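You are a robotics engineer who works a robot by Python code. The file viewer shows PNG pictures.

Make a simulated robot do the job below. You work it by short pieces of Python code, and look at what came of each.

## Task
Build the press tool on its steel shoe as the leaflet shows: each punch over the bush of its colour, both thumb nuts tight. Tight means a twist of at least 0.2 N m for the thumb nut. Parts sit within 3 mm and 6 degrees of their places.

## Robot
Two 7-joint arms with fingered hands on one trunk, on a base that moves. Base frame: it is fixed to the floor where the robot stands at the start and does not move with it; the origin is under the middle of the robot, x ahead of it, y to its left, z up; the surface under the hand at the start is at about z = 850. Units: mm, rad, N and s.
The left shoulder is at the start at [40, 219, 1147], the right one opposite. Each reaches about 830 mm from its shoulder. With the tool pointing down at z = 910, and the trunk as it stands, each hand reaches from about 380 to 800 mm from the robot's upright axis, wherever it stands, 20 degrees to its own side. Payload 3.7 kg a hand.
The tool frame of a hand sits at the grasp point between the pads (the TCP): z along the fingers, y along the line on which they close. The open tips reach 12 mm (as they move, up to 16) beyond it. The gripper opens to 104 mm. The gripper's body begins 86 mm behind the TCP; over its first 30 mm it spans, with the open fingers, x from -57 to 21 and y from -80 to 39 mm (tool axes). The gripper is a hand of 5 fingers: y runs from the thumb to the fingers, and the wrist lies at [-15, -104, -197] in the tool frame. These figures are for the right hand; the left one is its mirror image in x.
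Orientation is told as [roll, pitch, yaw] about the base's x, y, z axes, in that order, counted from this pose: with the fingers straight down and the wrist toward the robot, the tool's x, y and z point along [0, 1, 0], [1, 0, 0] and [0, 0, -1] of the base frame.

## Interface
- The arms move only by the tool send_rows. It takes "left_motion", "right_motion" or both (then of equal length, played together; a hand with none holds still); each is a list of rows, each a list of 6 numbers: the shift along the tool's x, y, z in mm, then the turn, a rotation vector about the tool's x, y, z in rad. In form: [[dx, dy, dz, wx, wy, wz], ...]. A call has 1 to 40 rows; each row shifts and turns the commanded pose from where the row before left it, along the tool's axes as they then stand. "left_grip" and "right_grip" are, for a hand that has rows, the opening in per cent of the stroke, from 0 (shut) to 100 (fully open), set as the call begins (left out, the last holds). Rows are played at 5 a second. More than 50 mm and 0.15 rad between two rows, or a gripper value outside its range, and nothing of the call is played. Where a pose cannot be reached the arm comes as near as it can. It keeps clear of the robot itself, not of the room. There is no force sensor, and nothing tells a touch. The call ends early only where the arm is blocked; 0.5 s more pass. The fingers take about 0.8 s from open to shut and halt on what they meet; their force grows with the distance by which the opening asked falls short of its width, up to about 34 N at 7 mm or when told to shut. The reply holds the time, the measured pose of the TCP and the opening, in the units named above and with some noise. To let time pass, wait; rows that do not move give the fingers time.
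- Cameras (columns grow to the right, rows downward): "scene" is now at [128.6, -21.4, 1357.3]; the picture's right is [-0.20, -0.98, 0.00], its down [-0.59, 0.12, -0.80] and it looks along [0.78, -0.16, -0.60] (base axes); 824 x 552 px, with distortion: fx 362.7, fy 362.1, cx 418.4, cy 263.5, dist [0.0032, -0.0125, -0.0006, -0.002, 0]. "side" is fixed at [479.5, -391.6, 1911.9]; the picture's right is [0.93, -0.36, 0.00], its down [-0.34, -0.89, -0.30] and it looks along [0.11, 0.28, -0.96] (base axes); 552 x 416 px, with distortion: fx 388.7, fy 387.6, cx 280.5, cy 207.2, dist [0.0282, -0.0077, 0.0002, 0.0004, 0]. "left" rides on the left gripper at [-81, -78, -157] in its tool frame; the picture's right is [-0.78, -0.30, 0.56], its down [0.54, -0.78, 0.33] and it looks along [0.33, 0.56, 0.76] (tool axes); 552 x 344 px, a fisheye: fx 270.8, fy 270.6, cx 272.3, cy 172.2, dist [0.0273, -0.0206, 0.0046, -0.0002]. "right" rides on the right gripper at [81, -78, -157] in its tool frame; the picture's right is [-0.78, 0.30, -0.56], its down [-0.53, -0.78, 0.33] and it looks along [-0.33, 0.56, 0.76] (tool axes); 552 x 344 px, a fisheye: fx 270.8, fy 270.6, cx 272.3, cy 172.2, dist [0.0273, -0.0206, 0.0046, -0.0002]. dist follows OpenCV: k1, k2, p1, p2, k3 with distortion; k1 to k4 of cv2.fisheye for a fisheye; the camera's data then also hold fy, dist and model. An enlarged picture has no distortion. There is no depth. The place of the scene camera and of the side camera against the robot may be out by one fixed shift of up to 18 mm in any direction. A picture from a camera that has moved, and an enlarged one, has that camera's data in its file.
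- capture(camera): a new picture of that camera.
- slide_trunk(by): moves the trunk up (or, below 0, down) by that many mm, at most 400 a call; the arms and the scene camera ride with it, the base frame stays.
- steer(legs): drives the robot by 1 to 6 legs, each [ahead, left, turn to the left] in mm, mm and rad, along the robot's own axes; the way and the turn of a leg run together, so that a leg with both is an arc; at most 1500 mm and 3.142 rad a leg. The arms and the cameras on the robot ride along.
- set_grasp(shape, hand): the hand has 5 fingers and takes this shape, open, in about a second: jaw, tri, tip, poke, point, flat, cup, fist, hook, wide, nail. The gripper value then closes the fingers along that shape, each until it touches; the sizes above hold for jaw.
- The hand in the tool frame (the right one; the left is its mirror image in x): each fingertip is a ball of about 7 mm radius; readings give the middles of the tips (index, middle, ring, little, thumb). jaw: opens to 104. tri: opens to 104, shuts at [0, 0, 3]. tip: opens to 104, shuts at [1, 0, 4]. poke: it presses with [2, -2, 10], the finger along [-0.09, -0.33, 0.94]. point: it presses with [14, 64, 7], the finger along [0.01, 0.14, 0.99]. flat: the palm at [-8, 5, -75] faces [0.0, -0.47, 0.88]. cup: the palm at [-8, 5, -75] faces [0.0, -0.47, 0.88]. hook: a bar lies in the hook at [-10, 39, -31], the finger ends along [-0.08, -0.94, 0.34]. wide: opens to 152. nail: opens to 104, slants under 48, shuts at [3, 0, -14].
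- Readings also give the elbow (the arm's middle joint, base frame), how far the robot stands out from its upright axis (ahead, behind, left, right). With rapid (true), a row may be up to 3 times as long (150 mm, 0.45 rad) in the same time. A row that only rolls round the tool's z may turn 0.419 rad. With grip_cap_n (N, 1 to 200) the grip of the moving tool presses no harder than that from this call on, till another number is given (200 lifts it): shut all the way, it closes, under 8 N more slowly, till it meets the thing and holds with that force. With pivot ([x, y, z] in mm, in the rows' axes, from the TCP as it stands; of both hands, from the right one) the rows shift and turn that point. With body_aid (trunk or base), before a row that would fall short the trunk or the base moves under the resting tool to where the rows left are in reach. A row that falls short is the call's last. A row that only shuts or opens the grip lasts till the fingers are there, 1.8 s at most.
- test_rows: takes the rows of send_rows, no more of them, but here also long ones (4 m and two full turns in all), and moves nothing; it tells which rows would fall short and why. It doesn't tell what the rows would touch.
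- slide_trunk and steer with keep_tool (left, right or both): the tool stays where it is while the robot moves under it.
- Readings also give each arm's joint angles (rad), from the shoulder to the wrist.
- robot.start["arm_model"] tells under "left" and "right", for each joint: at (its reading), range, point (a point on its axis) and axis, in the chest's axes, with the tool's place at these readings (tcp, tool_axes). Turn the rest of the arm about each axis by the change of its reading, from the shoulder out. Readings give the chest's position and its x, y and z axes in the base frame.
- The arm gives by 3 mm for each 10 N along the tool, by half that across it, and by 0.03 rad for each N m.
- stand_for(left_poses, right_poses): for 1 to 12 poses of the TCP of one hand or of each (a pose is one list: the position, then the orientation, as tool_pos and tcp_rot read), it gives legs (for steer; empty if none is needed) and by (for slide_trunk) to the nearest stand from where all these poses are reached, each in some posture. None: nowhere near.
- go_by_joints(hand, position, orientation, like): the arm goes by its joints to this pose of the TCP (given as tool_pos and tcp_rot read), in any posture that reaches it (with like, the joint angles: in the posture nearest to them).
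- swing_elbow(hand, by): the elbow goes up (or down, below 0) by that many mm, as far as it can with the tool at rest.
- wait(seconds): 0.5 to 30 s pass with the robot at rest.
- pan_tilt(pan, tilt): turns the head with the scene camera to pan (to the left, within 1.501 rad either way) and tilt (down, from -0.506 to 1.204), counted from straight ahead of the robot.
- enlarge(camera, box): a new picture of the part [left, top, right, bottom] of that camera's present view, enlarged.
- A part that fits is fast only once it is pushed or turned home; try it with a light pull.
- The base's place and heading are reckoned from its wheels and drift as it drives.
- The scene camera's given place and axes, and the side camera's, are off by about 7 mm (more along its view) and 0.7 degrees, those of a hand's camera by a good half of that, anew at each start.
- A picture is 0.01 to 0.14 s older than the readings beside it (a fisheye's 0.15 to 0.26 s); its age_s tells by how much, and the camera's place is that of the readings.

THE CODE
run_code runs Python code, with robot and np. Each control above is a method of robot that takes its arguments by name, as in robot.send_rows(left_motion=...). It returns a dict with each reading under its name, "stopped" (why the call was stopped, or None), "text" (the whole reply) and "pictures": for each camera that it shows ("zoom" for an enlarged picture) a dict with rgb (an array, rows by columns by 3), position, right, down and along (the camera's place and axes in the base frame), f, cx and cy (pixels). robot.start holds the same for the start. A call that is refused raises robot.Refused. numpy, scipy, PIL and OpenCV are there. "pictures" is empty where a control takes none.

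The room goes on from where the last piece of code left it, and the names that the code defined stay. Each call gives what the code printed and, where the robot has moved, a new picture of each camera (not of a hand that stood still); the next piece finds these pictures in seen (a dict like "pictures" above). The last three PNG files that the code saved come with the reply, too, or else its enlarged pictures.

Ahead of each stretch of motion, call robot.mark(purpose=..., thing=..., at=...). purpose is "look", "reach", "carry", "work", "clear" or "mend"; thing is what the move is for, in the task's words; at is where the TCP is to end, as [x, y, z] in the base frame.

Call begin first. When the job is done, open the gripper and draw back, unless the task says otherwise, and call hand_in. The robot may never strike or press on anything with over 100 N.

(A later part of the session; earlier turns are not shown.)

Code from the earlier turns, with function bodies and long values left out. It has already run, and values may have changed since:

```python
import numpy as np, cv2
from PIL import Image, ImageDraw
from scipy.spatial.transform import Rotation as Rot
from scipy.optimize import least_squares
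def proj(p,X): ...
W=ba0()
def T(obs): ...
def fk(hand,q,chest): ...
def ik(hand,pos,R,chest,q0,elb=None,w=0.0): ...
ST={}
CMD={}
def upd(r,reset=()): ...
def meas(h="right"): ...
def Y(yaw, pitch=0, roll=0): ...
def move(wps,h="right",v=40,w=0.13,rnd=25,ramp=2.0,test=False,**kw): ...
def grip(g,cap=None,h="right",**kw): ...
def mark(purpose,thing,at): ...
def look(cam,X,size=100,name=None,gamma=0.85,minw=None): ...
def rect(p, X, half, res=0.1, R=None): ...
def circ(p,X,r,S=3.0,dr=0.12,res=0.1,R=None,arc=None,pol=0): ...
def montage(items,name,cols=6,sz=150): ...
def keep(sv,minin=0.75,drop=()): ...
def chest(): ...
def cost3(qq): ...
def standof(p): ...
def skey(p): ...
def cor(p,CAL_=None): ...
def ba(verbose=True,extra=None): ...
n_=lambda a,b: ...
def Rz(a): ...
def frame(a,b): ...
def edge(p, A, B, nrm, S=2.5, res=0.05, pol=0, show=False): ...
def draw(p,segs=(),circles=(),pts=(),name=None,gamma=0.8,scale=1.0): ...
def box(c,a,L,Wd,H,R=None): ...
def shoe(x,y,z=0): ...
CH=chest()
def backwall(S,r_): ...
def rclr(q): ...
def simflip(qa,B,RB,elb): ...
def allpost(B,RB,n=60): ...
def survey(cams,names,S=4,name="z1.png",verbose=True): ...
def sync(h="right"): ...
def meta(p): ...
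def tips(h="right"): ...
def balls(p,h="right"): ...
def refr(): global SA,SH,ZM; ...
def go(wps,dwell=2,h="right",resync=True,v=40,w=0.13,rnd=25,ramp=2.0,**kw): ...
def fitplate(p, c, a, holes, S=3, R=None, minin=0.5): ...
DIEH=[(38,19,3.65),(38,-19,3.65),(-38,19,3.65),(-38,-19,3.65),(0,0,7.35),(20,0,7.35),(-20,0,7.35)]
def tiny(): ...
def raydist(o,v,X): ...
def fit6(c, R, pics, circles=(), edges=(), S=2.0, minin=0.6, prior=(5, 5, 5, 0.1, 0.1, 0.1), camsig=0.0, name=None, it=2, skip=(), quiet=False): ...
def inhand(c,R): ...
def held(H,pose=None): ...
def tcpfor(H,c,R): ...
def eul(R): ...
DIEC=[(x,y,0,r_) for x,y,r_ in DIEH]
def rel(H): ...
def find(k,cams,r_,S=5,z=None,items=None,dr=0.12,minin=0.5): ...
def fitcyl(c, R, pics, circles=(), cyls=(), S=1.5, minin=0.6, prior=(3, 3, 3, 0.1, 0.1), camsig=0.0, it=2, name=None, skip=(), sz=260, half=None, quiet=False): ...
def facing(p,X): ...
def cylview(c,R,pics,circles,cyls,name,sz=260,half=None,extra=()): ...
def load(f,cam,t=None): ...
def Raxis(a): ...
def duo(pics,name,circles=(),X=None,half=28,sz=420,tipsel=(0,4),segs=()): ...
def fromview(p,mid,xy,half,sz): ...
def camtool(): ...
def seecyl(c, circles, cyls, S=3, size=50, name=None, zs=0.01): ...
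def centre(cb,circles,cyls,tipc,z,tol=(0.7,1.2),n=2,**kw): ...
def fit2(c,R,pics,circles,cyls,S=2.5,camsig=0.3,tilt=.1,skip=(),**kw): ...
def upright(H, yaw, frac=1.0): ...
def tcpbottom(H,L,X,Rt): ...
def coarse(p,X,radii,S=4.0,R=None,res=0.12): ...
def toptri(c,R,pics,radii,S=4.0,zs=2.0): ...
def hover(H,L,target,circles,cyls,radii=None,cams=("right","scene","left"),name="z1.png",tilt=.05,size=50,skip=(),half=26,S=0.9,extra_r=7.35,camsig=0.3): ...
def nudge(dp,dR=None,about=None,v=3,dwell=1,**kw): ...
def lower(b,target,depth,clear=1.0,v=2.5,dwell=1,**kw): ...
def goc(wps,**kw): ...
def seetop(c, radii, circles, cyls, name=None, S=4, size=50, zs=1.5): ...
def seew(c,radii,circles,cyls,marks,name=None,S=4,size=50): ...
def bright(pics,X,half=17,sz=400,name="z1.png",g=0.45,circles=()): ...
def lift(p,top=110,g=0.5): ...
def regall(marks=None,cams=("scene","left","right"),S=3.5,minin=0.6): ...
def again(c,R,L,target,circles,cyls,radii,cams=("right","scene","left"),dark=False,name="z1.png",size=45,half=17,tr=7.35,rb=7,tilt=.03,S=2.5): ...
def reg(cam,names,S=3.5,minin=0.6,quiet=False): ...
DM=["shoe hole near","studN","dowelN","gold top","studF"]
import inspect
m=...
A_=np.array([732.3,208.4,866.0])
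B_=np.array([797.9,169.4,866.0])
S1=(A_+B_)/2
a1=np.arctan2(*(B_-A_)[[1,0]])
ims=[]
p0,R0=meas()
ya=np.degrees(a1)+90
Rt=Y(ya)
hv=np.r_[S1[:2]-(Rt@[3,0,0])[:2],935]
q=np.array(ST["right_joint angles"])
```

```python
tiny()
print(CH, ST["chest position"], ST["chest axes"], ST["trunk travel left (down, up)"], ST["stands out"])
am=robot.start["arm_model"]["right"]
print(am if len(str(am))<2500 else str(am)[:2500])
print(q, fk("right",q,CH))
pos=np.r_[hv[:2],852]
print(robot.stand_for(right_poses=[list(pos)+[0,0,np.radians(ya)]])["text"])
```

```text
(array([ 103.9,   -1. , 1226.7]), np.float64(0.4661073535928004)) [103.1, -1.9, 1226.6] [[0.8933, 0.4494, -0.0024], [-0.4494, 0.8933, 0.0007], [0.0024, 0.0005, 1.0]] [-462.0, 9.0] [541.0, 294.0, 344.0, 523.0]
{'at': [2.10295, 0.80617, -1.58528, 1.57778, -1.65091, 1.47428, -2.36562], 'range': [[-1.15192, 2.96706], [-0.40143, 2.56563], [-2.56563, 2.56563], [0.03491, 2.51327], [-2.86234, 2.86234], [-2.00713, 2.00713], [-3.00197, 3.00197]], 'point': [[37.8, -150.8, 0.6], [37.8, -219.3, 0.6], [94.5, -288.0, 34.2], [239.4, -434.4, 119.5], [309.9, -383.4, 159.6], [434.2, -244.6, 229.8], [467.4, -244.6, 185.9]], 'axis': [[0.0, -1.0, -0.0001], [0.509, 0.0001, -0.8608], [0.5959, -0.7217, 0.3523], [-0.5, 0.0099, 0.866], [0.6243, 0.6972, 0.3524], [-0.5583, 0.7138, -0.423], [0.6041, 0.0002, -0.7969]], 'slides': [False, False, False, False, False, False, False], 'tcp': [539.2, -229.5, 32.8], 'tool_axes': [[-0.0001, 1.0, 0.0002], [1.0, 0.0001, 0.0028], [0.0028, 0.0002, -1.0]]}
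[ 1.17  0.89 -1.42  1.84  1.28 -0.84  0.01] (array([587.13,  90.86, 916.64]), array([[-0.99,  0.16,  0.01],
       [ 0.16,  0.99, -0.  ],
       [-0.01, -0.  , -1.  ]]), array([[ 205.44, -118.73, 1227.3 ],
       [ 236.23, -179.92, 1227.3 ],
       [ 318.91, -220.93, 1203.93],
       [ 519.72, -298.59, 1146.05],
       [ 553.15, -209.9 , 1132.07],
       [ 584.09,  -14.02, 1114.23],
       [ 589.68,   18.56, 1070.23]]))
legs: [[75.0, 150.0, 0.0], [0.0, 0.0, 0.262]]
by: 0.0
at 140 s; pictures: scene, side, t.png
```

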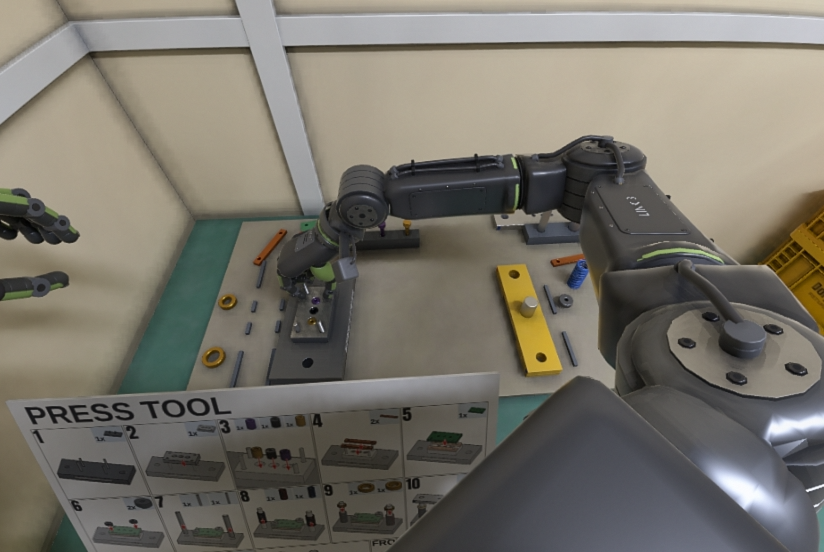

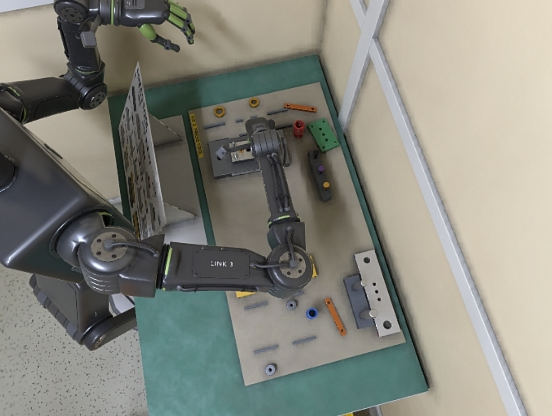

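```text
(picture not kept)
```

```python
tiny()
R0=np.array([[0,1,0],[1,0,0],[0,0,-1.]])
import types,dis
def gl(co):
    s={i.argval for i in dis.get_instructions(co) if i.opname=="LOAD_GLOBAL"}
    for k in co.co_consts:
        if isinstance(k,types.CodeType): s|=gl(k)
    return s
used={}
for n_,f_ in list(globals().items()):
    if isinstance(f_,types.FunctionType) and f_.__globals__ is globals():
        for g_ in gl(f_.__code__):
            if g_ in globals() and not callable(globals()[g_]) and not isinstance(globals()[g_],types.ModuleType): used.setdefault(g_,[]).append(n_)
print({k:v[:4] for k,v in used.items()})
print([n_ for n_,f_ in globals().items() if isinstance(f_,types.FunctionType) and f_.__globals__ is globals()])
print(Y(81),meas()[1])
pa,Ra=meas(); Rt=Y(ya); hv=np.r_[S1[:2]-(Rt@[3,0,0])[:2],935]
move([(pa+[0,0,45],Ra),(hv+[-60,-40,35],Y(65)),(hv,Rt),(np.r_[hv[:2],850],Rt)],test=True)
for z_ in (935,852):
    s_=ik("right",np.r_[hv[:2],z_],Rt,CH,q); print(s_[:2],rclr(s_[0]))
```

```text
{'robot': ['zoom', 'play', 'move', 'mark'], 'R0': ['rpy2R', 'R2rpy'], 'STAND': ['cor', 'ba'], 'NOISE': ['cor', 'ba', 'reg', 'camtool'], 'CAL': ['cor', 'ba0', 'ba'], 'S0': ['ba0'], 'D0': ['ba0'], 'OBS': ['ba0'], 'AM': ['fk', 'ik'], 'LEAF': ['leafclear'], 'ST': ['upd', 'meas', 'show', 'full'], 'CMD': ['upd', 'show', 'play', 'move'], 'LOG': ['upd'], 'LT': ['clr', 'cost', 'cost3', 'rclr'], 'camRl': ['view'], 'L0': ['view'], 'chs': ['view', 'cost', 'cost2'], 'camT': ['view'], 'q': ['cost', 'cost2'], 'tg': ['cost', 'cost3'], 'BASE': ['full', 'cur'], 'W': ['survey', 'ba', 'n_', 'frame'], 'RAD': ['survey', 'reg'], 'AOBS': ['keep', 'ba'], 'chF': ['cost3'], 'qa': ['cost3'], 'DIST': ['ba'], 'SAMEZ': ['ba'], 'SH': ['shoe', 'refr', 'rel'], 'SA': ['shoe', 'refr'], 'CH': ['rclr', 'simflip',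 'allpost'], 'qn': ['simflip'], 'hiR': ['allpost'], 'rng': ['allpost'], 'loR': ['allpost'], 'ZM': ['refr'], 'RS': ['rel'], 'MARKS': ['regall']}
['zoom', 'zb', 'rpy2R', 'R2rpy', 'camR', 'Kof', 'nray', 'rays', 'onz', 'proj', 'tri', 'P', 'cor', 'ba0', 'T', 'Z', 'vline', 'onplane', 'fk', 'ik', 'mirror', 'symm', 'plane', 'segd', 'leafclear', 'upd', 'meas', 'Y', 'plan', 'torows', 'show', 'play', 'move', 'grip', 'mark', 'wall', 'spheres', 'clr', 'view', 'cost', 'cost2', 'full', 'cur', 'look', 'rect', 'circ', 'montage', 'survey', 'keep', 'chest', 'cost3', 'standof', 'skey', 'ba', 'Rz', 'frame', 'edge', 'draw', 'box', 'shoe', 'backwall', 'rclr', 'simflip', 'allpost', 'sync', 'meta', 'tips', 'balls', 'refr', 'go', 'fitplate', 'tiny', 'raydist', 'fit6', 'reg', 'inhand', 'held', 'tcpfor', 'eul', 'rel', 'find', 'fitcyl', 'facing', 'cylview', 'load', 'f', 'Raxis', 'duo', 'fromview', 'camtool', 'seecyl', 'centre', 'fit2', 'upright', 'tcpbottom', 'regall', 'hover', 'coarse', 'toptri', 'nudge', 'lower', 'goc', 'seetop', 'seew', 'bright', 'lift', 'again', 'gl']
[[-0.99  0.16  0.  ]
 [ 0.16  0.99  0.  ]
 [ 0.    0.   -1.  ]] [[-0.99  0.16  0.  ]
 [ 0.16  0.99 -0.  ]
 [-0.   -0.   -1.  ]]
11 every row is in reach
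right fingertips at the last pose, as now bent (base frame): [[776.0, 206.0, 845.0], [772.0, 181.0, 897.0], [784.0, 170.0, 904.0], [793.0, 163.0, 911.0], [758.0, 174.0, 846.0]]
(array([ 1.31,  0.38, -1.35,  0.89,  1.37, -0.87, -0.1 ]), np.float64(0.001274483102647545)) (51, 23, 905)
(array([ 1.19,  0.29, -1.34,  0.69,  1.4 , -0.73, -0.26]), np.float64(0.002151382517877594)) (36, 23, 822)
at 140 s; pictures: scene, side, t.png
```

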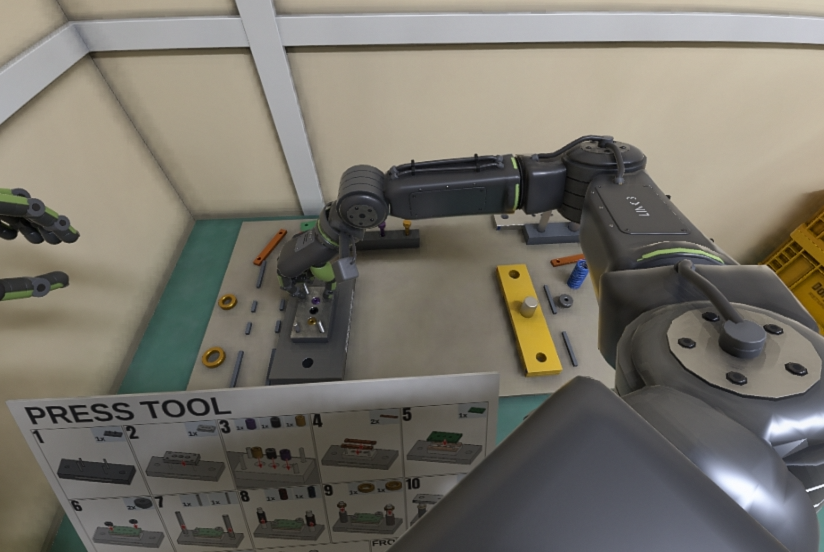

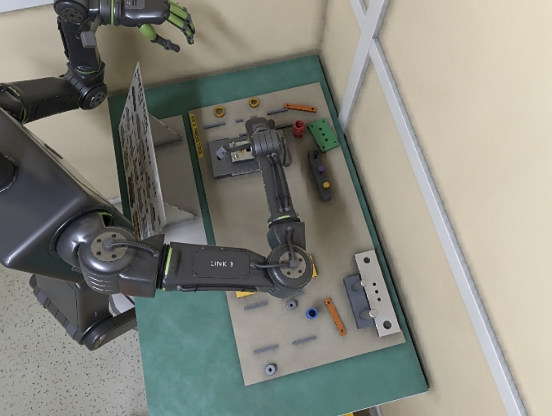

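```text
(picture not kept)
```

```python
pa,Ra=meas()
mark("clear","purple bush",pa+[0,0,50])
go([(pa+[0,0,30],Ra),(pa+[15,8,52],Ra)],v=25,dwell=0)
mark("reach","orange strip",np.r_[hv[:2],852])
upd(robot.set_grasp(shape="nail",hand="right"))
go([(hv+[-40,-15,25],Y(ya+3)),(hv-[1,2,0],Rt),(np.r_[hv[:2]-[1,2],874],Rt)],v=[40,30,18],grip=25,dwell=3)
print(np.round(ST["right_fingertips"],1))
look("right",S1,110,"z1.png"); look("left",S1+[0,0,15],130,"z2.png"); look("scene",S1+[0,0,15],130,"z3.png")
```

```text
right t 142.4 pos [603.4  97.7 964.5] rpy [-0.17  0.23 80.79] err [ 0.5 -1.1  0.5] [-0.  0.  0.] w 24.9 elb [525.9, -291.6, 1160.9] q [ 1.26  0.88 -1.36  1.82  1.38 -0.94 -0.03]
right t 146.7 pos [766.  188.  875.9] rpy [-0.06  0.   59.42] err [-0.68  2.63  1.9 ] [-0.03 -0.05  0.15] w 26.2 elb [533.0, -130.1, 1128.1] q [ 1.23  0.35 -1.36  0.82  1.36 -0.77 -0.15]
[[  2.5  20.4 -13.8]
 [ -9.   -4.5 -47.2]
 [-24.7  -6.5 -55.6]
 [-35.5  -8.3 -62.1]
 [  1.8 -21.  -14.2]]
at 147 s; pictures: scene, right, side, z1.png, z2.png, z3.png
```

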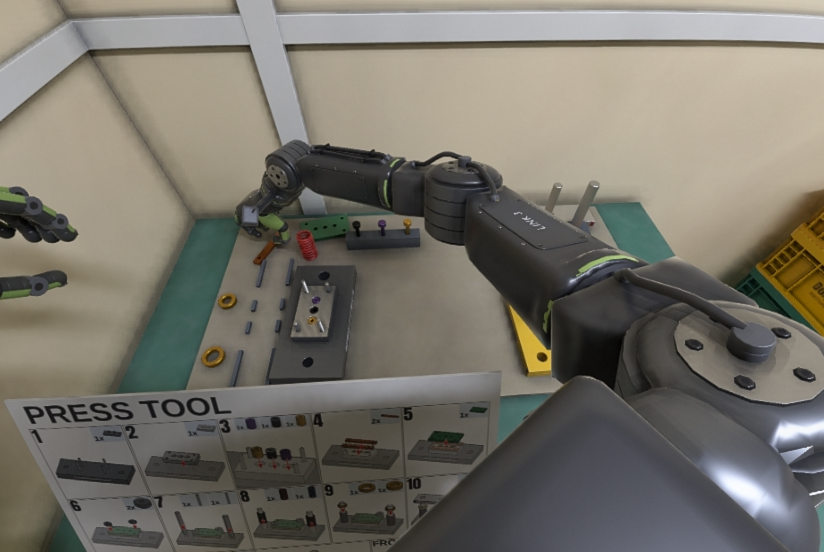

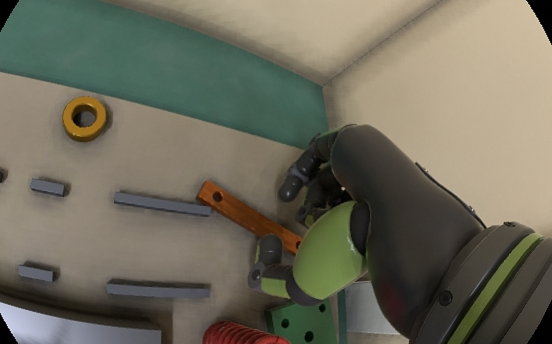

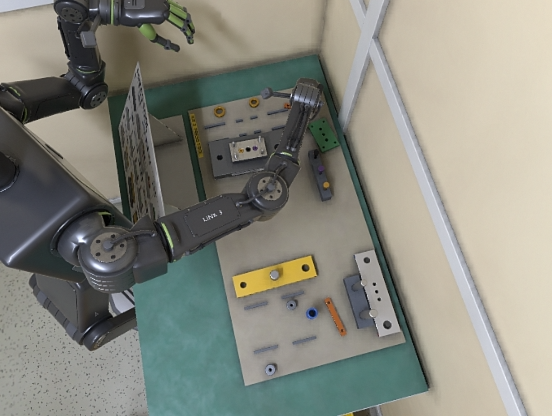

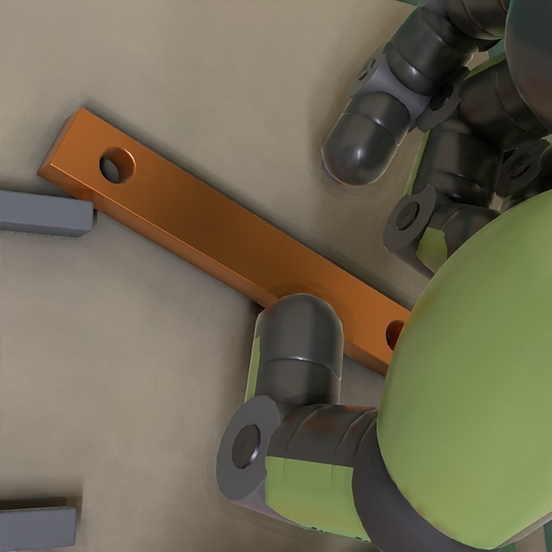

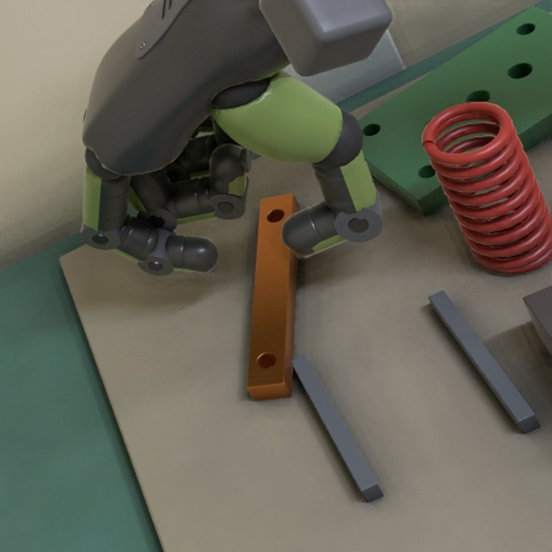

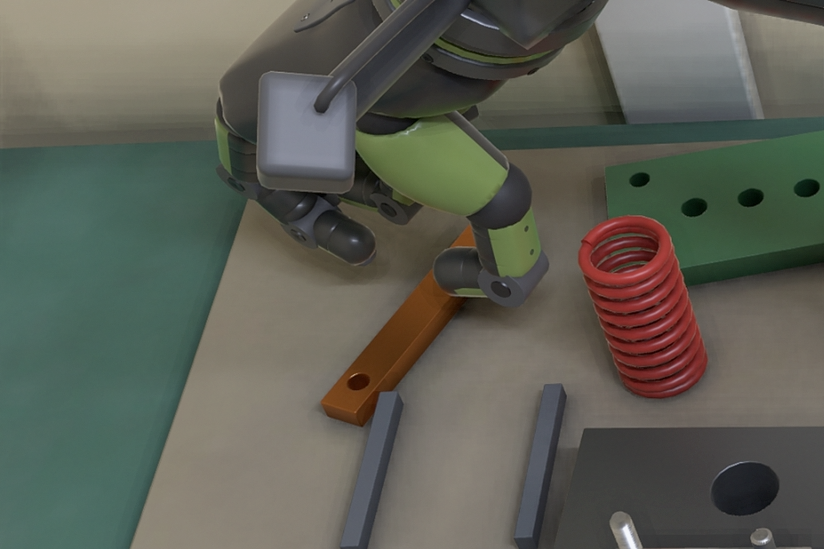

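```python
regall(DM+["shoe hole far"],cams=("scene","left"))
for k,X in (("strip1 hole a",A_),("strip1 hole b",B_)):
    o=[]
    for cam in ("left","scene","right"):
        p=look(cam,X,40); m=circ(p,X,3.6,S=4,dr=0.1); print(k,cam,m["X"],round(m["r"],2),round(m["inl"],2))
        if m["inl"]>.6 and cam!="right": o.append((p,m["uv"]))
    if len(o)>1: print(T(o))
pr=look("right",S1,110)
print([edge(pr,S1+Rz(a1)@a_,S1+Rz(a1)@b_,Rz(a1)@n_,S=4) for a_,b_,n_ in (([-45,7,0],[-25,7,0],[0,1,0]),([-10,7,0],[15,7,0],[0,1,0]),([-30,-7,0],[-10,-7,0],[0,-1,0]))])
print(meas()[0],tips()[[0,4]].mean(0),S1)
pics=[pr,look("left",S1+[0,0,15],100),look("scene",S1+[0,0,15],100)]
duo(pics,"z1.png",circles=[(A_,3.6),(B_,3.6)],X=S1+[0,0,12],half=48,sz=480)
```

```text
reg scene [ 0.   0.   0.1 -0.5  0.6  0. ] shoe hole near:0.04 shoe hole far:0.04 studN:0.04 gold top:0.16 studF:0.02
reg left [-0.6  0.3  2.8  0.7 -0.6  0.9] shoe hole near:0.05 shoe hole far:0.05 studN:0.11 dowelN:0.13 gold top:0.17 studF:0.08
strip1 hole a left [731.94 207.68 866.  ] 3.49 0.86
strip1 hole a scene [731.82 208.28 866.  ] 3.58 1.0
strip1 hole a right [728.99 208.35 866.  ] 3.72 0.89
(array([730.68, 207.8 , 867.25]), array([0.03, 0.03]))
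strip1 hole b left [797.27 168.6  866.  ] 3.61 0.83
strip1 hole b scene [793.76 165.14 866.  ] 3.14 0.25
strip1 hole b right [794.65 169.22 866.  ] 3.6 0.53
[[(-1.8, -9.8), (-2.1, 4.6), (-1.1, 4.3)], [(-1.8, -10.4), (-1.05, 5.0), (-2.15, 4.8)], [(1.4, 14.7), (1.75, -7.8)]]
[766.  188.  875.9] [763.98 188.84 889.9 ] [765.1 188.9 866. ]
at 147 s; pictures: z1.png
```

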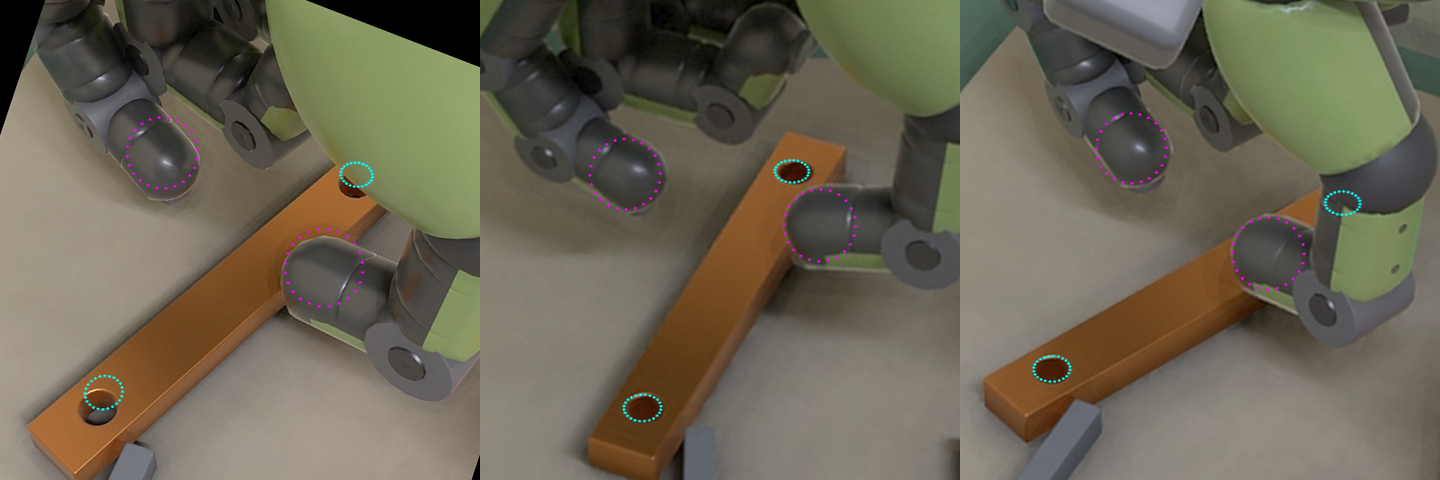

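```python
S1=np.array([763.5,188.3,867.2]); A_=S1+Rz(a1)@[-38,0,0]; B_=S1+Rz(a1)@[38,0,0]; W["strip1 hole a"]=A_; W["strip1 hole b"]=B_
nudge([-0.3,-0.5,-23.8],v=8,dwell=1)
print(np.round(ST["right_fingertips"],1),tips()[[0,4]])
reg("right",["strip1 hole a","strip1 hole b"],S=4)
pics=[look(cam,S1+[0,0,5],100) for cam in ("right","left","scene")]
duo(pics,"z1.png",circles=[(A_,3.6),(B_,3.6)],X=S1+[0,0,2],half=48,sz=480)
```

```text
right t 148.1 pos [765.5 185.1 852. ] rpy [-0.06  0.   59.42] err [-0.88  0.23  1.8 ] [-0.03 -0.05  0.15] w 26.4 elb [526.0, -125.3, 1113.4] q [ 1.19  0.32 -1.34  0.76  1.37 -0.74 -0.21]
[[  2.5  20.4 -13.8]
 [ -9.   -4.5 -47.2]
 [-24.7  -6.5 -55.6]
 [-35.5  -8.3 -62.1]
 [  1.8 -21.  -14.2]] [[773.72 203.94 865.8 ]
 [753.25 167.94 866.2 ]]
reg right [ 1.  -0.4  0.1  0.2  0.4  0. ] strip1 hole a:0.01
at 148 s; pictures: scene, right, side, z1.png
```

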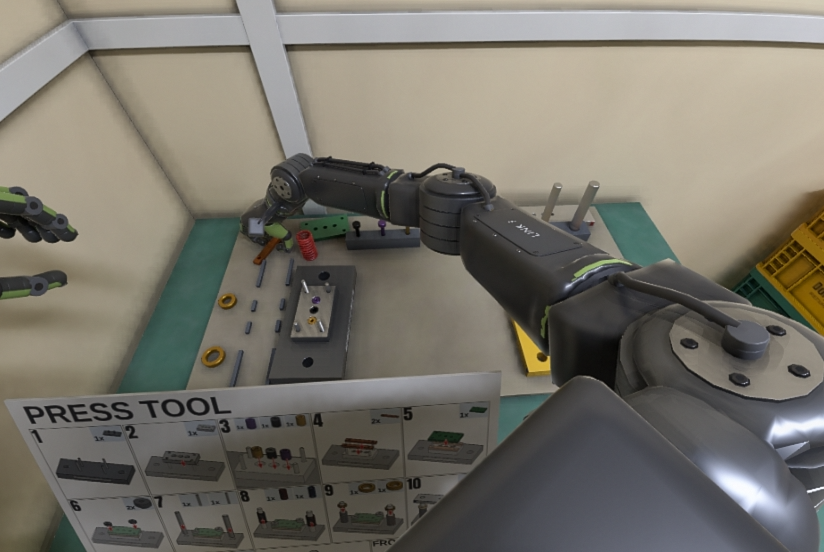

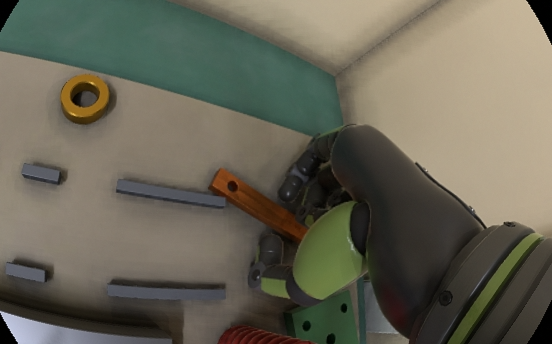

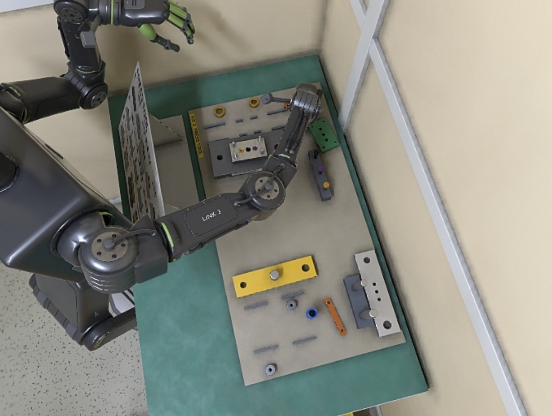

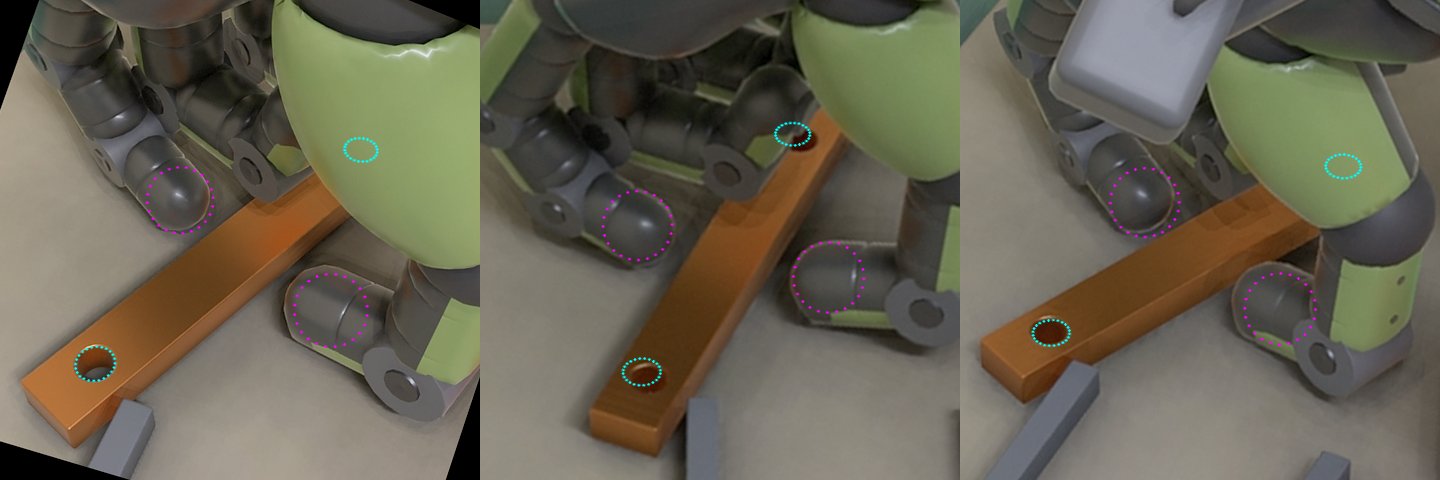

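```python
grip(0,cap=6)
print(np.round(ST["right_fingertips"],1))
mark("carry","orange strip",shoe(0,19,45))
pc,Rc=CMD["right"]
goc([(pc+[0,0,24],Rc)],v=8,dwell=3)
print(np.round(ST["right_fingertips"],1))
pics=[look(cam,S1+[0,0,25],120) for cam in ("right","left","scene")]
duo(pics,"z1.png",circles=[(A_+[0,0,23],3.6),(B_+[0,0,23],3.6)],X=S1+[0,0,22],half=55,sz=480)
```

```text
right t 149.8 pos [765.9 185.  852.3] rpy [-0.06 -0.06 59.42] err [-0.48  0.13  2.1 ] [ 0.02 -0.08  0.15] w 10.0 elb [526.0, -125.3, 1113.4] q [ 1.19  0.32 -1.34  0.76  1.38 -0.74 -0.21]
[[  4.4  11.2 -13.7]
 [-10.   -4.6 -50.9]
 [-24.9  -7.5 -59.8]
 [-36.3  -7.1 -66.6]
 [  3.4 -13.4 -16. ]]
right t 151.5 pos [765.2 186.3 876.3] rpy [-0.06  0.   59.42] err [-1.18  1.43  2.1 ] [-0.03 -0.05  0.15] w 9.1 elb [532.2, -134.1, 1126.1] q [ 1.22  0.35 -1.34  0.83  1.35 -0.78 -0.16]
[[  4.4  11.7 -13.1]
 [ -8.9  -2.6 -57.9]
 [-25.   -4.7 -64.5]
 [-36.6  -5.8 -69.9]
 [  3.4 -13.9 -14.5]]
at 152 s; pictures: scene, right, side, z1.png
```

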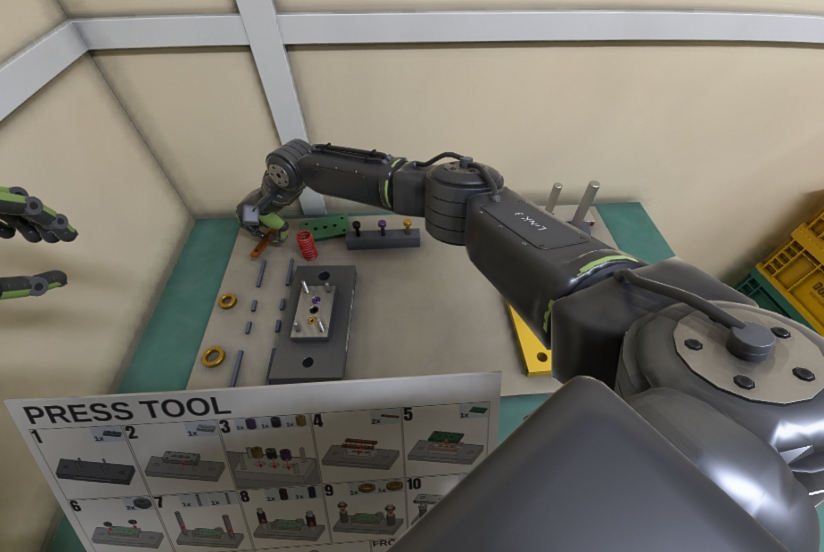

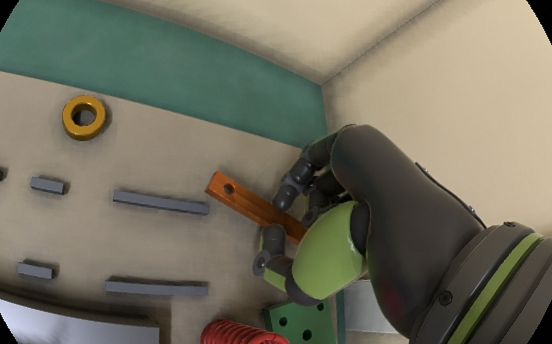

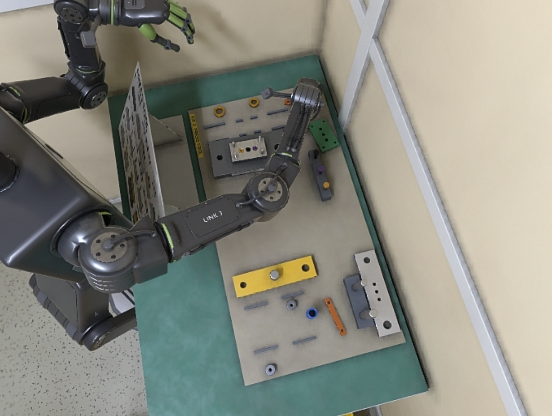

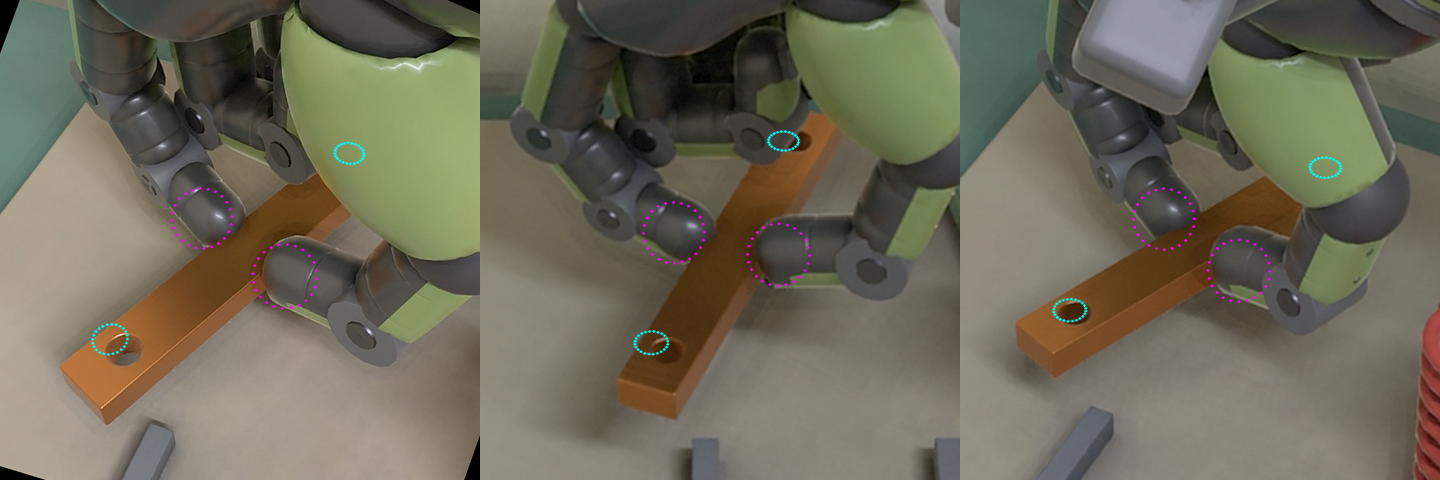

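```python
tiny()
import io,contextlib
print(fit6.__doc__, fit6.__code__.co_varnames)
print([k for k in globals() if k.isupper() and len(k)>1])
ins=[(i.positions.lineno if hasattr(i,"positions") else i.starts_line,i.opname,i.argrepr) for i in dis.get_instructions(fit6)]
from itertools import groupby
for ln,g_ in groupby(ins,key=lambda t:t[0]):
    print(ln," ".join(t[2] if t[2] else t[1][:6] for t in g_ if t[1] not in("PRECALL","PUSH_NULL","RESUME","COPY_FREE_VARS","MAKE_CELL"))[:420])
```

```text
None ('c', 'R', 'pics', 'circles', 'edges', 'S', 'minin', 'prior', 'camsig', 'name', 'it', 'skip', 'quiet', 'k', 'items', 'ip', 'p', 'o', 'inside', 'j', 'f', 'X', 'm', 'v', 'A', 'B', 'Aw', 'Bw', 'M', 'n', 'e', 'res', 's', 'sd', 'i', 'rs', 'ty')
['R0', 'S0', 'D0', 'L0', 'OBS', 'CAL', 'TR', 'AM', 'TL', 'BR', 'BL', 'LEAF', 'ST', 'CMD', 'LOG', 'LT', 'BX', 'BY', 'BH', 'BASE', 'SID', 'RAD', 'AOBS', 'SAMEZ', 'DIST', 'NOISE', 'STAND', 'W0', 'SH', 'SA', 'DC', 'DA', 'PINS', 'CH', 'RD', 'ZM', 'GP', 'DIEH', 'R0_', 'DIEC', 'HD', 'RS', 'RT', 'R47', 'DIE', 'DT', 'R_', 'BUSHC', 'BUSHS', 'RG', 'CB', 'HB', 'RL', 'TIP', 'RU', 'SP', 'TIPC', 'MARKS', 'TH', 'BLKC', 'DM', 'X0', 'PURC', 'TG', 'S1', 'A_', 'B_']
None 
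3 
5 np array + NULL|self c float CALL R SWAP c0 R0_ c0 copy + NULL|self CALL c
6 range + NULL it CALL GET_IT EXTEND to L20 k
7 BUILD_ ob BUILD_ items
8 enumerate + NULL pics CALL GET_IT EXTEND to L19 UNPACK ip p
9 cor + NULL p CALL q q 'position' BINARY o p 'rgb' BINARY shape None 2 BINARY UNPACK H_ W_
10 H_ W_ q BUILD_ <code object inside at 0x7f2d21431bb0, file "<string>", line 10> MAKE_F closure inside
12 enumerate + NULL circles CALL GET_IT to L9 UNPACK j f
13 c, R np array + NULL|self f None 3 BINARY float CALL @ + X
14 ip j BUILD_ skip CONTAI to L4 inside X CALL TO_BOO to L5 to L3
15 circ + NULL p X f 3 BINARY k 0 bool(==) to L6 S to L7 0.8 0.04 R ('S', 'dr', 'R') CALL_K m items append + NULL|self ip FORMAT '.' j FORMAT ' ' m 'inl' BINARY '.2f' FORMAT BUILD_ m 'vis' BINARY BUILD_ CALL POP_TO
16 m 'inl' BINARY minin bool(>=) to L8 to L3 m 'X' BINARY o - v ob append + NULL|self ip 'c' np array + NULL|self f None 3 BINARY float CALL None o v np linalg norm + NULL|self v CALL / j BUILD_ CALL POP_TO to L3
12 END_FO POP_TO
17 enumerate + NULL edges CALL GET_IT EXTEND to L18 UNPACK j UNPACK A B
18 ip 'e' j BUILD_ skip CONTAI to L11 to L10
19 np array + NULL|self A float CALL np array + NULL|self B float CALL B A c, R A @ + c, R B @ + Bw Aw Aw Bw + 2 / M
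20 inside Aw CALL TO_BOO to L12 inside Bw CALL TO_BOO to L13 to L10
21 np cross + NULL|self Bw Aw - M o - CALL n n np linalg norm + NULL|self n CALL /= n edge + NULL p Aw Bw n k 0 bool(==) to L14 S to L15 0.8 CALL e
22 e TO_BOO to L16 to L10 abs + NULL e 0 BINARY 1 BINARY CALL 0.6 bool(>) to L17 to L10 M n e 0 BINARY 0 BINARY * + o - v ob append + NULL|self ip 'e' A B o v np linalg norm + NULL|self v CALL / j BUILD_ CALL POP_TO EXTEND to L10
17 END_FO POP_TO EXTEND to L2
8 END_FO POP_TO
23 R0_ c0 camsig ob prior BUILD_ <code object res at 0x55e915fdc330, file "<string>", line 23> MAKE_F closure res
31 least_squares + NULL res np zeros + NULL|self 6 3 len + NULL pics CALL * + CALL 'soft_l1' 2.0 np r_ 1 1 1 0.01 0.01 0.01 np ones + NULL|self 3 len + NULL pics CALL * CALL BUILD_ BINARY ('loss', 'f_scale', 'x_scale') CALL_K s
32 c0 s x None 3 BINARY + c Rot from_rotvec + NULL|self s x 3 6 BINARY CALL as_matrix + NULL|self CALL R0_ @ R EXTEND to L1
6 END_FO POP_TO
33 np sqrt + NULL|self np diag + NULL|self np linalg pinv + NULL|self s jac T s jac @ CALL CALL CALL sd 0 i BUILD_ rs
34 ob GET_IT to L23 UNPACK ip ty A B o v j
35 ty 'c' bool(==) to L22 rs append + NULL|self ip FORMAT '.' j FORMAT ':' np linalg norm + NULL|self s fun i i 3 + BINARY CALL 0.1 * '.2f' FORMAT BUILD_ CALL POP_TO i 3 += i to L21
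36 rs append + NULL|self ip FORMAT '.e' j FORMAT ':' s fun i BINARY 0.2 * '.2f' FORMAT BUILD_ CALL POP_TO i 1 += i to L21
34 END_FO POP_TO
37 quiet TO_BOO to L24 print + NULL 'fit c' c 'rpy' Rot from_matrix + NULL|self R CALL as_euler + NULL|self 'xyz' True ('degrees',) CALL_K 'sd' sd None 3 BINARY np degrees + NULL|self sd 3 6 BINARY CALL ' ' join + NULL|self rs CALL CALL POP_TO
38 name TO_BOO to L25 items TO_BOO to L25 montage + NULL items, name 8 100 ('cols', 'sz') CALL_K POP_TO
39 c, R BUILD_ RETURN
at 152 s; pictures: t.png
```

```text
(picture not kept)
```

```python
def boxedges(Lh,Wh,t,nx=4,ny=1,gap=0.08):
    E=[]
    for zz in (0,-t):
        for sy in (1,-1):
            xs=np.linspace(-Lh,Lh,nx+1)
            for x0,x1 in zip(xs[:-1],xs[1:]): d=(x1-x0)*gap; E.append(((x0+d,sy*Wh,zz),(x1-d,sy*Wh,zz)))
        for sx in (1,-1):
            ys=np.linspace(-Wh,Wh,ny+1)
            for y0,y1 in zip(ys[:-1],ys[1:]): d=(y1-y0)*.12; E.append(((sx*Lh,y0+d,zz),(sx*Lh,y1-d,zz)))
    return E
def ballhit(o,X,S,rs):
    v=X-o; d=np.linalg.norm(v); v/=d; t=np.clip((S-o)@v,0,d-0.5); return (np.linalg.norm(o+t[:,None]*v-S,axis=1)<rs).any()
def visible(c,R,p,E,dims):
    # edges of the box that face the camera
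    o=R.T@(cor(p)["position"]-c); Lh,Wh,t=dims; out=[]
    for j,(A,B) in enumerate(E):
        M=(np.array(A)+B)/2; ok=False
        if M[2]==0 and o[2]>0: ok=True
        if abs(M[1])==Wh and np.sign(M[1])*o[1]>Wh+4: ok=True
        if abs(M[0])==Lh and np.sign(M[0])*o[0]>Lh+4: ok=True
        out.append(ok)
    return out
def showfit(c,R,pics,circles,E,dims,name="z1.png",half=60,sz=480,X=None,extra=(),g=0.7,used=None):
    out=[]; X=c if X is None else X
    for ip,p in enumerate(pics):
        F=facing(p,X); res=2*half/sz; im=(255*(rect(p,X,half,res,F)/255.)**g).astype(np.uint8)[:sz,:sz].copy(); o=cor(p)["position"]; n=sz/2
        def px(Q):
            Q=np.atleast_2d(Q); t=((X-o)@F[:,2])/((Q-o)@F[:,2]); Y_=(o+(Q-o)*t[:,None]-X)@F; return np.rint(np.c_[n+Y_[:,0]/res,n-Y_[:,1]/res]*8).astype(np.int32)
        th=np.linspace(0,2*np.pi,17)[:-1]
        for f_ in circles:
            for u in px(c+(np.array(f_[:3])+f_[3]*np.c_[np.cos(th),np.sin(th),0*th])@R.T): cv2.circle(im,tuple(map(int,u)),6,(0,255,255),-1,cv2.LINE_AA,3)
        for X_,r_ in extra:
            for u in px(X_+r_*np.c_[np.cos(th),np.sin(th),0*th]): cv2.circle(im,tuple(map(int,u)),6,(255,0,255),-1,cv2.LINE_AA,3)
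        for (A,B),ok in zip(E,visible(c,R,p,E,dims)):
            if ok:
                for u in px(c+np.linspace(A,B,5)@R.T): cv2.circle(im,tuple(map(int,u)),6,(0,255,255),-1,cv2.LINE_AA,3)
        out.append(im)
    Image.fromarray(np.hstack(out)).save(name)
def fitbox(c,R,pics,circles,E,dims,S=2.5,hide=(),**kw):
    skip=list(hide)
    for ip,p in enumerate(pics):
        skip+=[(ip,"e",j) for j,ok in enumerate(visible(c,R,p,E,dims)) if not ok]
    return fit6(c,R,pics,circles,E,S=S,skip=skip,**kw)
STC=[(-38,0,0,3.6),(38,0,0,3.6)]; STD=(50,7,8); STE=boxedges(*STD,nx=6)
reg("scene",DM+["shoe hole far"]); reg("left",DM+["shoe hole far"])
c=S1+[0,-2,23]; R=Rz(a1)
pics=[look(cam,c,125) for cam in ("right","left","scene")]
c,R=fitbox(c,R,pics,STC,STE,STD,S=3,camsig=1.0,it=3,minin=0.45)
showfit(c,R,pics,STC,STE,STD)
HS=inhand(c,R); print(HS[0],eul(meas()[1]@HS[1]))
```

```text
reg scene [ 0.1 -0.   0.3 -0.6  0.4  0.2] shoe hole near:0.09 shoe hole far:0.07 studN:0.09 dowelN:0.41 gold top:0.12
reg left [-0.6  0.3  2.8  0.8 -0.7  1. ] shoe hole near:0.05 shoe hole far:0.04 studN:0.10 dowelN:0.11 gold top:0.17 studF:0.07
fit c [766.25 187.72 882.33] rpy [ -0.83  -2.31 -30.28] sd [0.32 0.16 0.51] [0.61 0.47 0.17] 0.0:0.44 0.1:1.01 0.e0:-0.41 0.e1:-0.08 0.e2:-0.05 0.e3:0.17 0.e4:0.35 0.e6:0.07 0.e7:-0.10 0.e8:0.02 0.e9:0.59 0.e10:0.32 0.e13:-0.27 0.e20:0.13 0.e21:0.25 0.e22:0.37 0.e23:-0.25 0.e24:0.57 0.e27:-0.26 1.0:1.19 1.e0:-0.38 1.e1:-0.26 1.e2:-0.24 1.e3:0.23 1.e4:0.00 1.e6:-0.41 1.e7:-0.34 1.e8:-0.17 1.e9:0.60 1.e10:-0.03 1.e11:-0.06 1.e13:-0.39 1.e20:-0.40 1.e21:-0.24 1.e22:-0.22 1.e23:0.15 1.e25:0.14 1.e27:0.28 2.1:0.12 2.e3:-0.14 2.e9:-0.81 2.e10:-0.08 2.e11:0.61 2.e13:-0.27 2.e21:-0.05 2.e22:0.24 2.e23:0.53 2.e27:-0.06
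[-0.18  1.76 -6.03] [ -0.83  -2.31 -30.28]
at 152 s; pictures: z1.png
```

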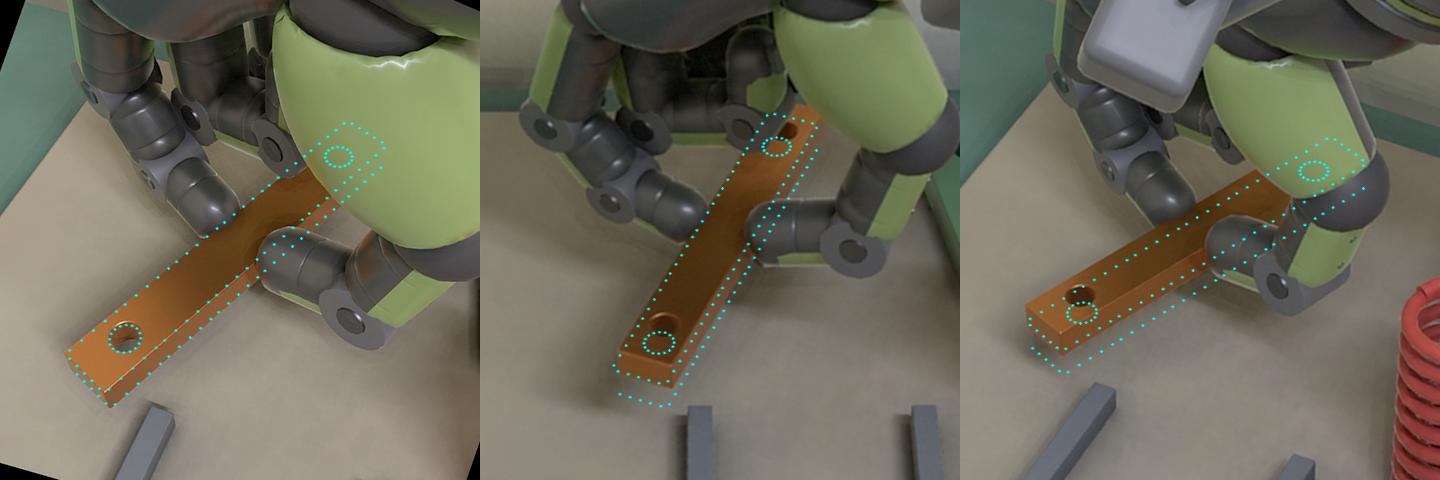

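```python
from scipy.ndimage import map_coordinates, gaussian_filter1d
def model(dims,holes=(),step=2.0,bottom=True):
    # samples: point, tangent, normals of the two faces that meet there, kind
    Lh,Wh,t=dims; M=[]
    def line(A,B,n1,n2):
        A,B=np.array(A,float),np.array(B,float); d=np.linalg.norm(B-A); n=max(2,int(d/step)); u=(B-A)/d
        for s in np.linspace(1.2,d-1.2,n): M.append((A+u*s,u,n1,n2,0))
    for zz,nz in ((0,1),(-t,-1)) if bottom else ((0,1),):
        for s in (1,-1):
            line((-Lh,s*Wh,zz),(Lh,s*Wh,zz),(0,0,nz),(0,s,0)); line((s*Lh,-Wh,zz),(s*Lh,Wh,zz),(0,0,nz),(s,0,0))
    for sx in (1,-1):
        for sy in (1,-1): line((sx*Lh,sy*Wh,0),(sx*Lh,sy*Wh,-t),(sx,0,0),(0,sy,0))
    for x,y,z,r in holes:
        for a in np.linspace(0,2*np.pi,max(20,int(2*np.pi*r/1.2)),endpoint=False):
            M.append((np.array([x+r*np.cos(a),y+r*np.sin(a),z]),np.array([-np.sin(a),np.cos(a),0]),(0,0,1),(0,0,1),1))
    return [np.array([m[i] for m in M],float) for i in range(5)]
ORANGE=lambda c:(c[...,0]-c[...,2])/(c.sum(-1)+12)>0.27*1.0
def isor(c): return ((c[...,0]-c[...,2])/(c.sum(-1)+12)>0.25)&(c[...,0]>1.35*c[...,1])
def fitE(c,R,pics,MD,col=None,Ss=(4,2,1,0.6),prior=(4,4,4,.08,.08,.08),camsig=0.15,quiet=False,gmin=0.035,name="z1.png",half=60,sz=460,X=None,extra=(),g=0.7,hw=1.0):
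    Pm,Tm,N1,N2,K=MD; c0,Rr=np.array(c,float),R.copy(); x=np.zeros(6+3*len(pics)); qs=[cor(p) for p in pics]
    ims=[cv2.GaussianBlur(p["rgb"].astype(np.float32),(0,0),0.8) for p in pics]
    def pose(x): return c0+x[:3],Rot.from_rotvec(x[3:6]*0.02).as_matrix()@Rr
    for S in Ss:
        c,R=pose(x); obs=[]
        for ip,(p,q_,im) in enumerate(zip(pics,qs,ims)):
            o=q_["position"]+x[6+3*ip:9+3*ip]; Xw=c+Pm@R.T; V=o-Xw; V/=np.linalg.norm(V,axis=1)[:,None]
            f1,f2=((N1@R.T)*V).sum(1),((N2@R.T)*V).sum(1); ok=(np.maximum(f1,f2)>0.12)&~((np.abs(f1)<0.10)|(np.abs(f2)<0.10))|((f1>0.3)&(f2<0))
            idx=np.where(ok)[0]; n=np.cross(Tm[idx]@R.T,V[idx]); n/=np.linalg.norm(n,axis=1)[:,None]
            ts=np.arange(-S-1.0,S+1.001,0.1); Q=Xw[idx,None]+n[:,None]*ts[None,:,None]-x[6+3*ip:9+3*ip]
            uv=np.asarray(proj(q_,Q.reshape(-1,3))).reshape(len(idx),len(ts),2); H_,W_=im.shape[:2]
            ins=((uv[...,0]>2)&(uv[...,0]<W_-3)&(uv[...,1]>2)&(uv[...,1]<H_-3)).all(1)
            C=np.stack([map_coordinates(im[...,k],[uv[...,1],uv[...,0]],order=1,mode="nearest") for k in range(3)],-1)
            G=np.linalg.norm(gaussian_filter1d(np.log(C+15),1.2,axis=1,order=1),axis=-1)*10*0.3
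            isp=col(C) if col else np.ones(C.shape[:2],bool)
            for a,i in enumerate(idx):
                if not ins[a]: continue
                gk=G[a]; pk=[k for k in range(10,len(ts)-10) if gk[k]>=gk[k-1] and gk[k]>gk[k+1] and gk[k]>gmin and (isp[a,k-8] or isp[a,k+8])]
                if not pk: continue
                gm=max(gk[k] for k in pk); pk=[k for k in pk if gk[k]>0.35*gm][:4]
                dd=[]
                for k in pk:
                    t_=ts[k]+0.1*0.5*(gk[k-1]-gk[k+1])/(gk[k-1]-2*gk[k]+gk[k+1]-1e-9); v=Xw[i]+n[a]*t_-o; dd.append(v/np.linalg.norm(v))
                obs.append((ip,i,np.array(dd+[dd[0]]*(4-len(dd)))))
        IP=np.array([o_[0] for o_ in obs]); I=np.array([o_[1] for o_ in obs]); D=np.array([o_[2] for o_ in obs]); O=np.array([q_["position"] for q_ in qs])[IP]
        wt=np.where(K[I]==1,hw,1.0); sc=max(0.15,S/5)
        def rr(x):
            c,R=pose(x); Xw=c+Pm[I]@R.T-O-x[6:].reshape(-1,3)[IP]; n=np.cross((Tm[I]@R.T)[:,None],D); n/=np.linalg.norm(n,axis=-1)[...,None]
            e=(n*Xw[:,None]).sum(-1); return e[np.arange(len(e)),np.abs(e).argmin(1)]
        def res(x):
            e=rr(x)/sc; return np.r_[0.4*wt*np.sign(e)*np.sqrt(np.log1p(e*e)),x[:3]/prior[:3],x[3:6]*0.02/prior[3:],x[6:]/np.repeat(np.broadcast_to(camsig,len(pics)),3)]
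        s=least_squares(res,x); x=s.x
    c,R=pose(x); e=rr(x); inl=np.abs(e)<0.3; sd=np.sqrt(np.diag(np.linalg.pinv(s.jac.T@s.jac)))
    if not quiet: print("fitE c",c,"rpy",eul(R),"sd",sd[:3],np.degrees(sd[3:6]*.02),"inl",[f"{(inl&(IP==k)).sum()}/{(IP==k).sum()}" for k in range(len(pics))],"cam",x[6:].round(1))
    if name:
        out=[]; X=c if X is None else X
        for ip,p in enumerate(pics):
            F=facing(p,X); rs=2*half/sz; im=(255*(rect(p,X,half,rs,F)/255.)**g).astype(np.uint8)[:sz,:sz].copy(); o=qs[ip]["position"]
            def px(Q):
                Q=np.atleast_2d(Q); t=((X-o)@F[:,2])/((Q-o)@F[:,2]); Y_=(o+(Q-o)*t[:,None]-X)@F; return np.rint(np.c_[sz/2+Y_[:,0]/rs,sz/2-Y_[:,1]/rs]*8).astype(np.int32)
            m_=IP==ip
            for u,ok in zip(px(c+Pm[I[m_]]@R.T-x[6+3*ip:9+3*ip]),inl[m_]): cv2.circle(im,tuple(map(int,u)),7,(0,255,255) if ok else (255,0,0),-1,cv2.LINE_AA,3)
            th=np.linspace(0,2*np.pi,17)[:-1]
            for X_,r_ in extra:
                for u in px(X_+r_*np.c_[np.cos(th),np.sin(th),0*th]): cv2.circle(im,tuple(map(int,u)),6,(255,0,255),-1,cv2.LINE_AA,3)
            out.append(im)
        Image.fromarray(np.hstack(out)).save(name)
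    return c,R
STM=model(STD,STC)
c,R=fitE(S1+[0,-2,22],Rz(a1),pics,STM,isor,Ss=(5,3,1.5,0.8),camsig=(1.5,.2,.2))
HS=inhand(c,R); print(HS[0])
```

```text
fitE c [763.54 186.49 890.23] rpy [ -4.62  -0.93 -30.29] sd [0.56 0.17 0.52] [0.46 0.3  0.13] inl ['113/130', '115/173', '81/131'] cam [ 0.1  0.5  2.5 -0.   0.2 -0.   0.  -0.2 -0. ]
[  1.51  -0.68 -13.93]
at 152 s; pictures: z1.png
```

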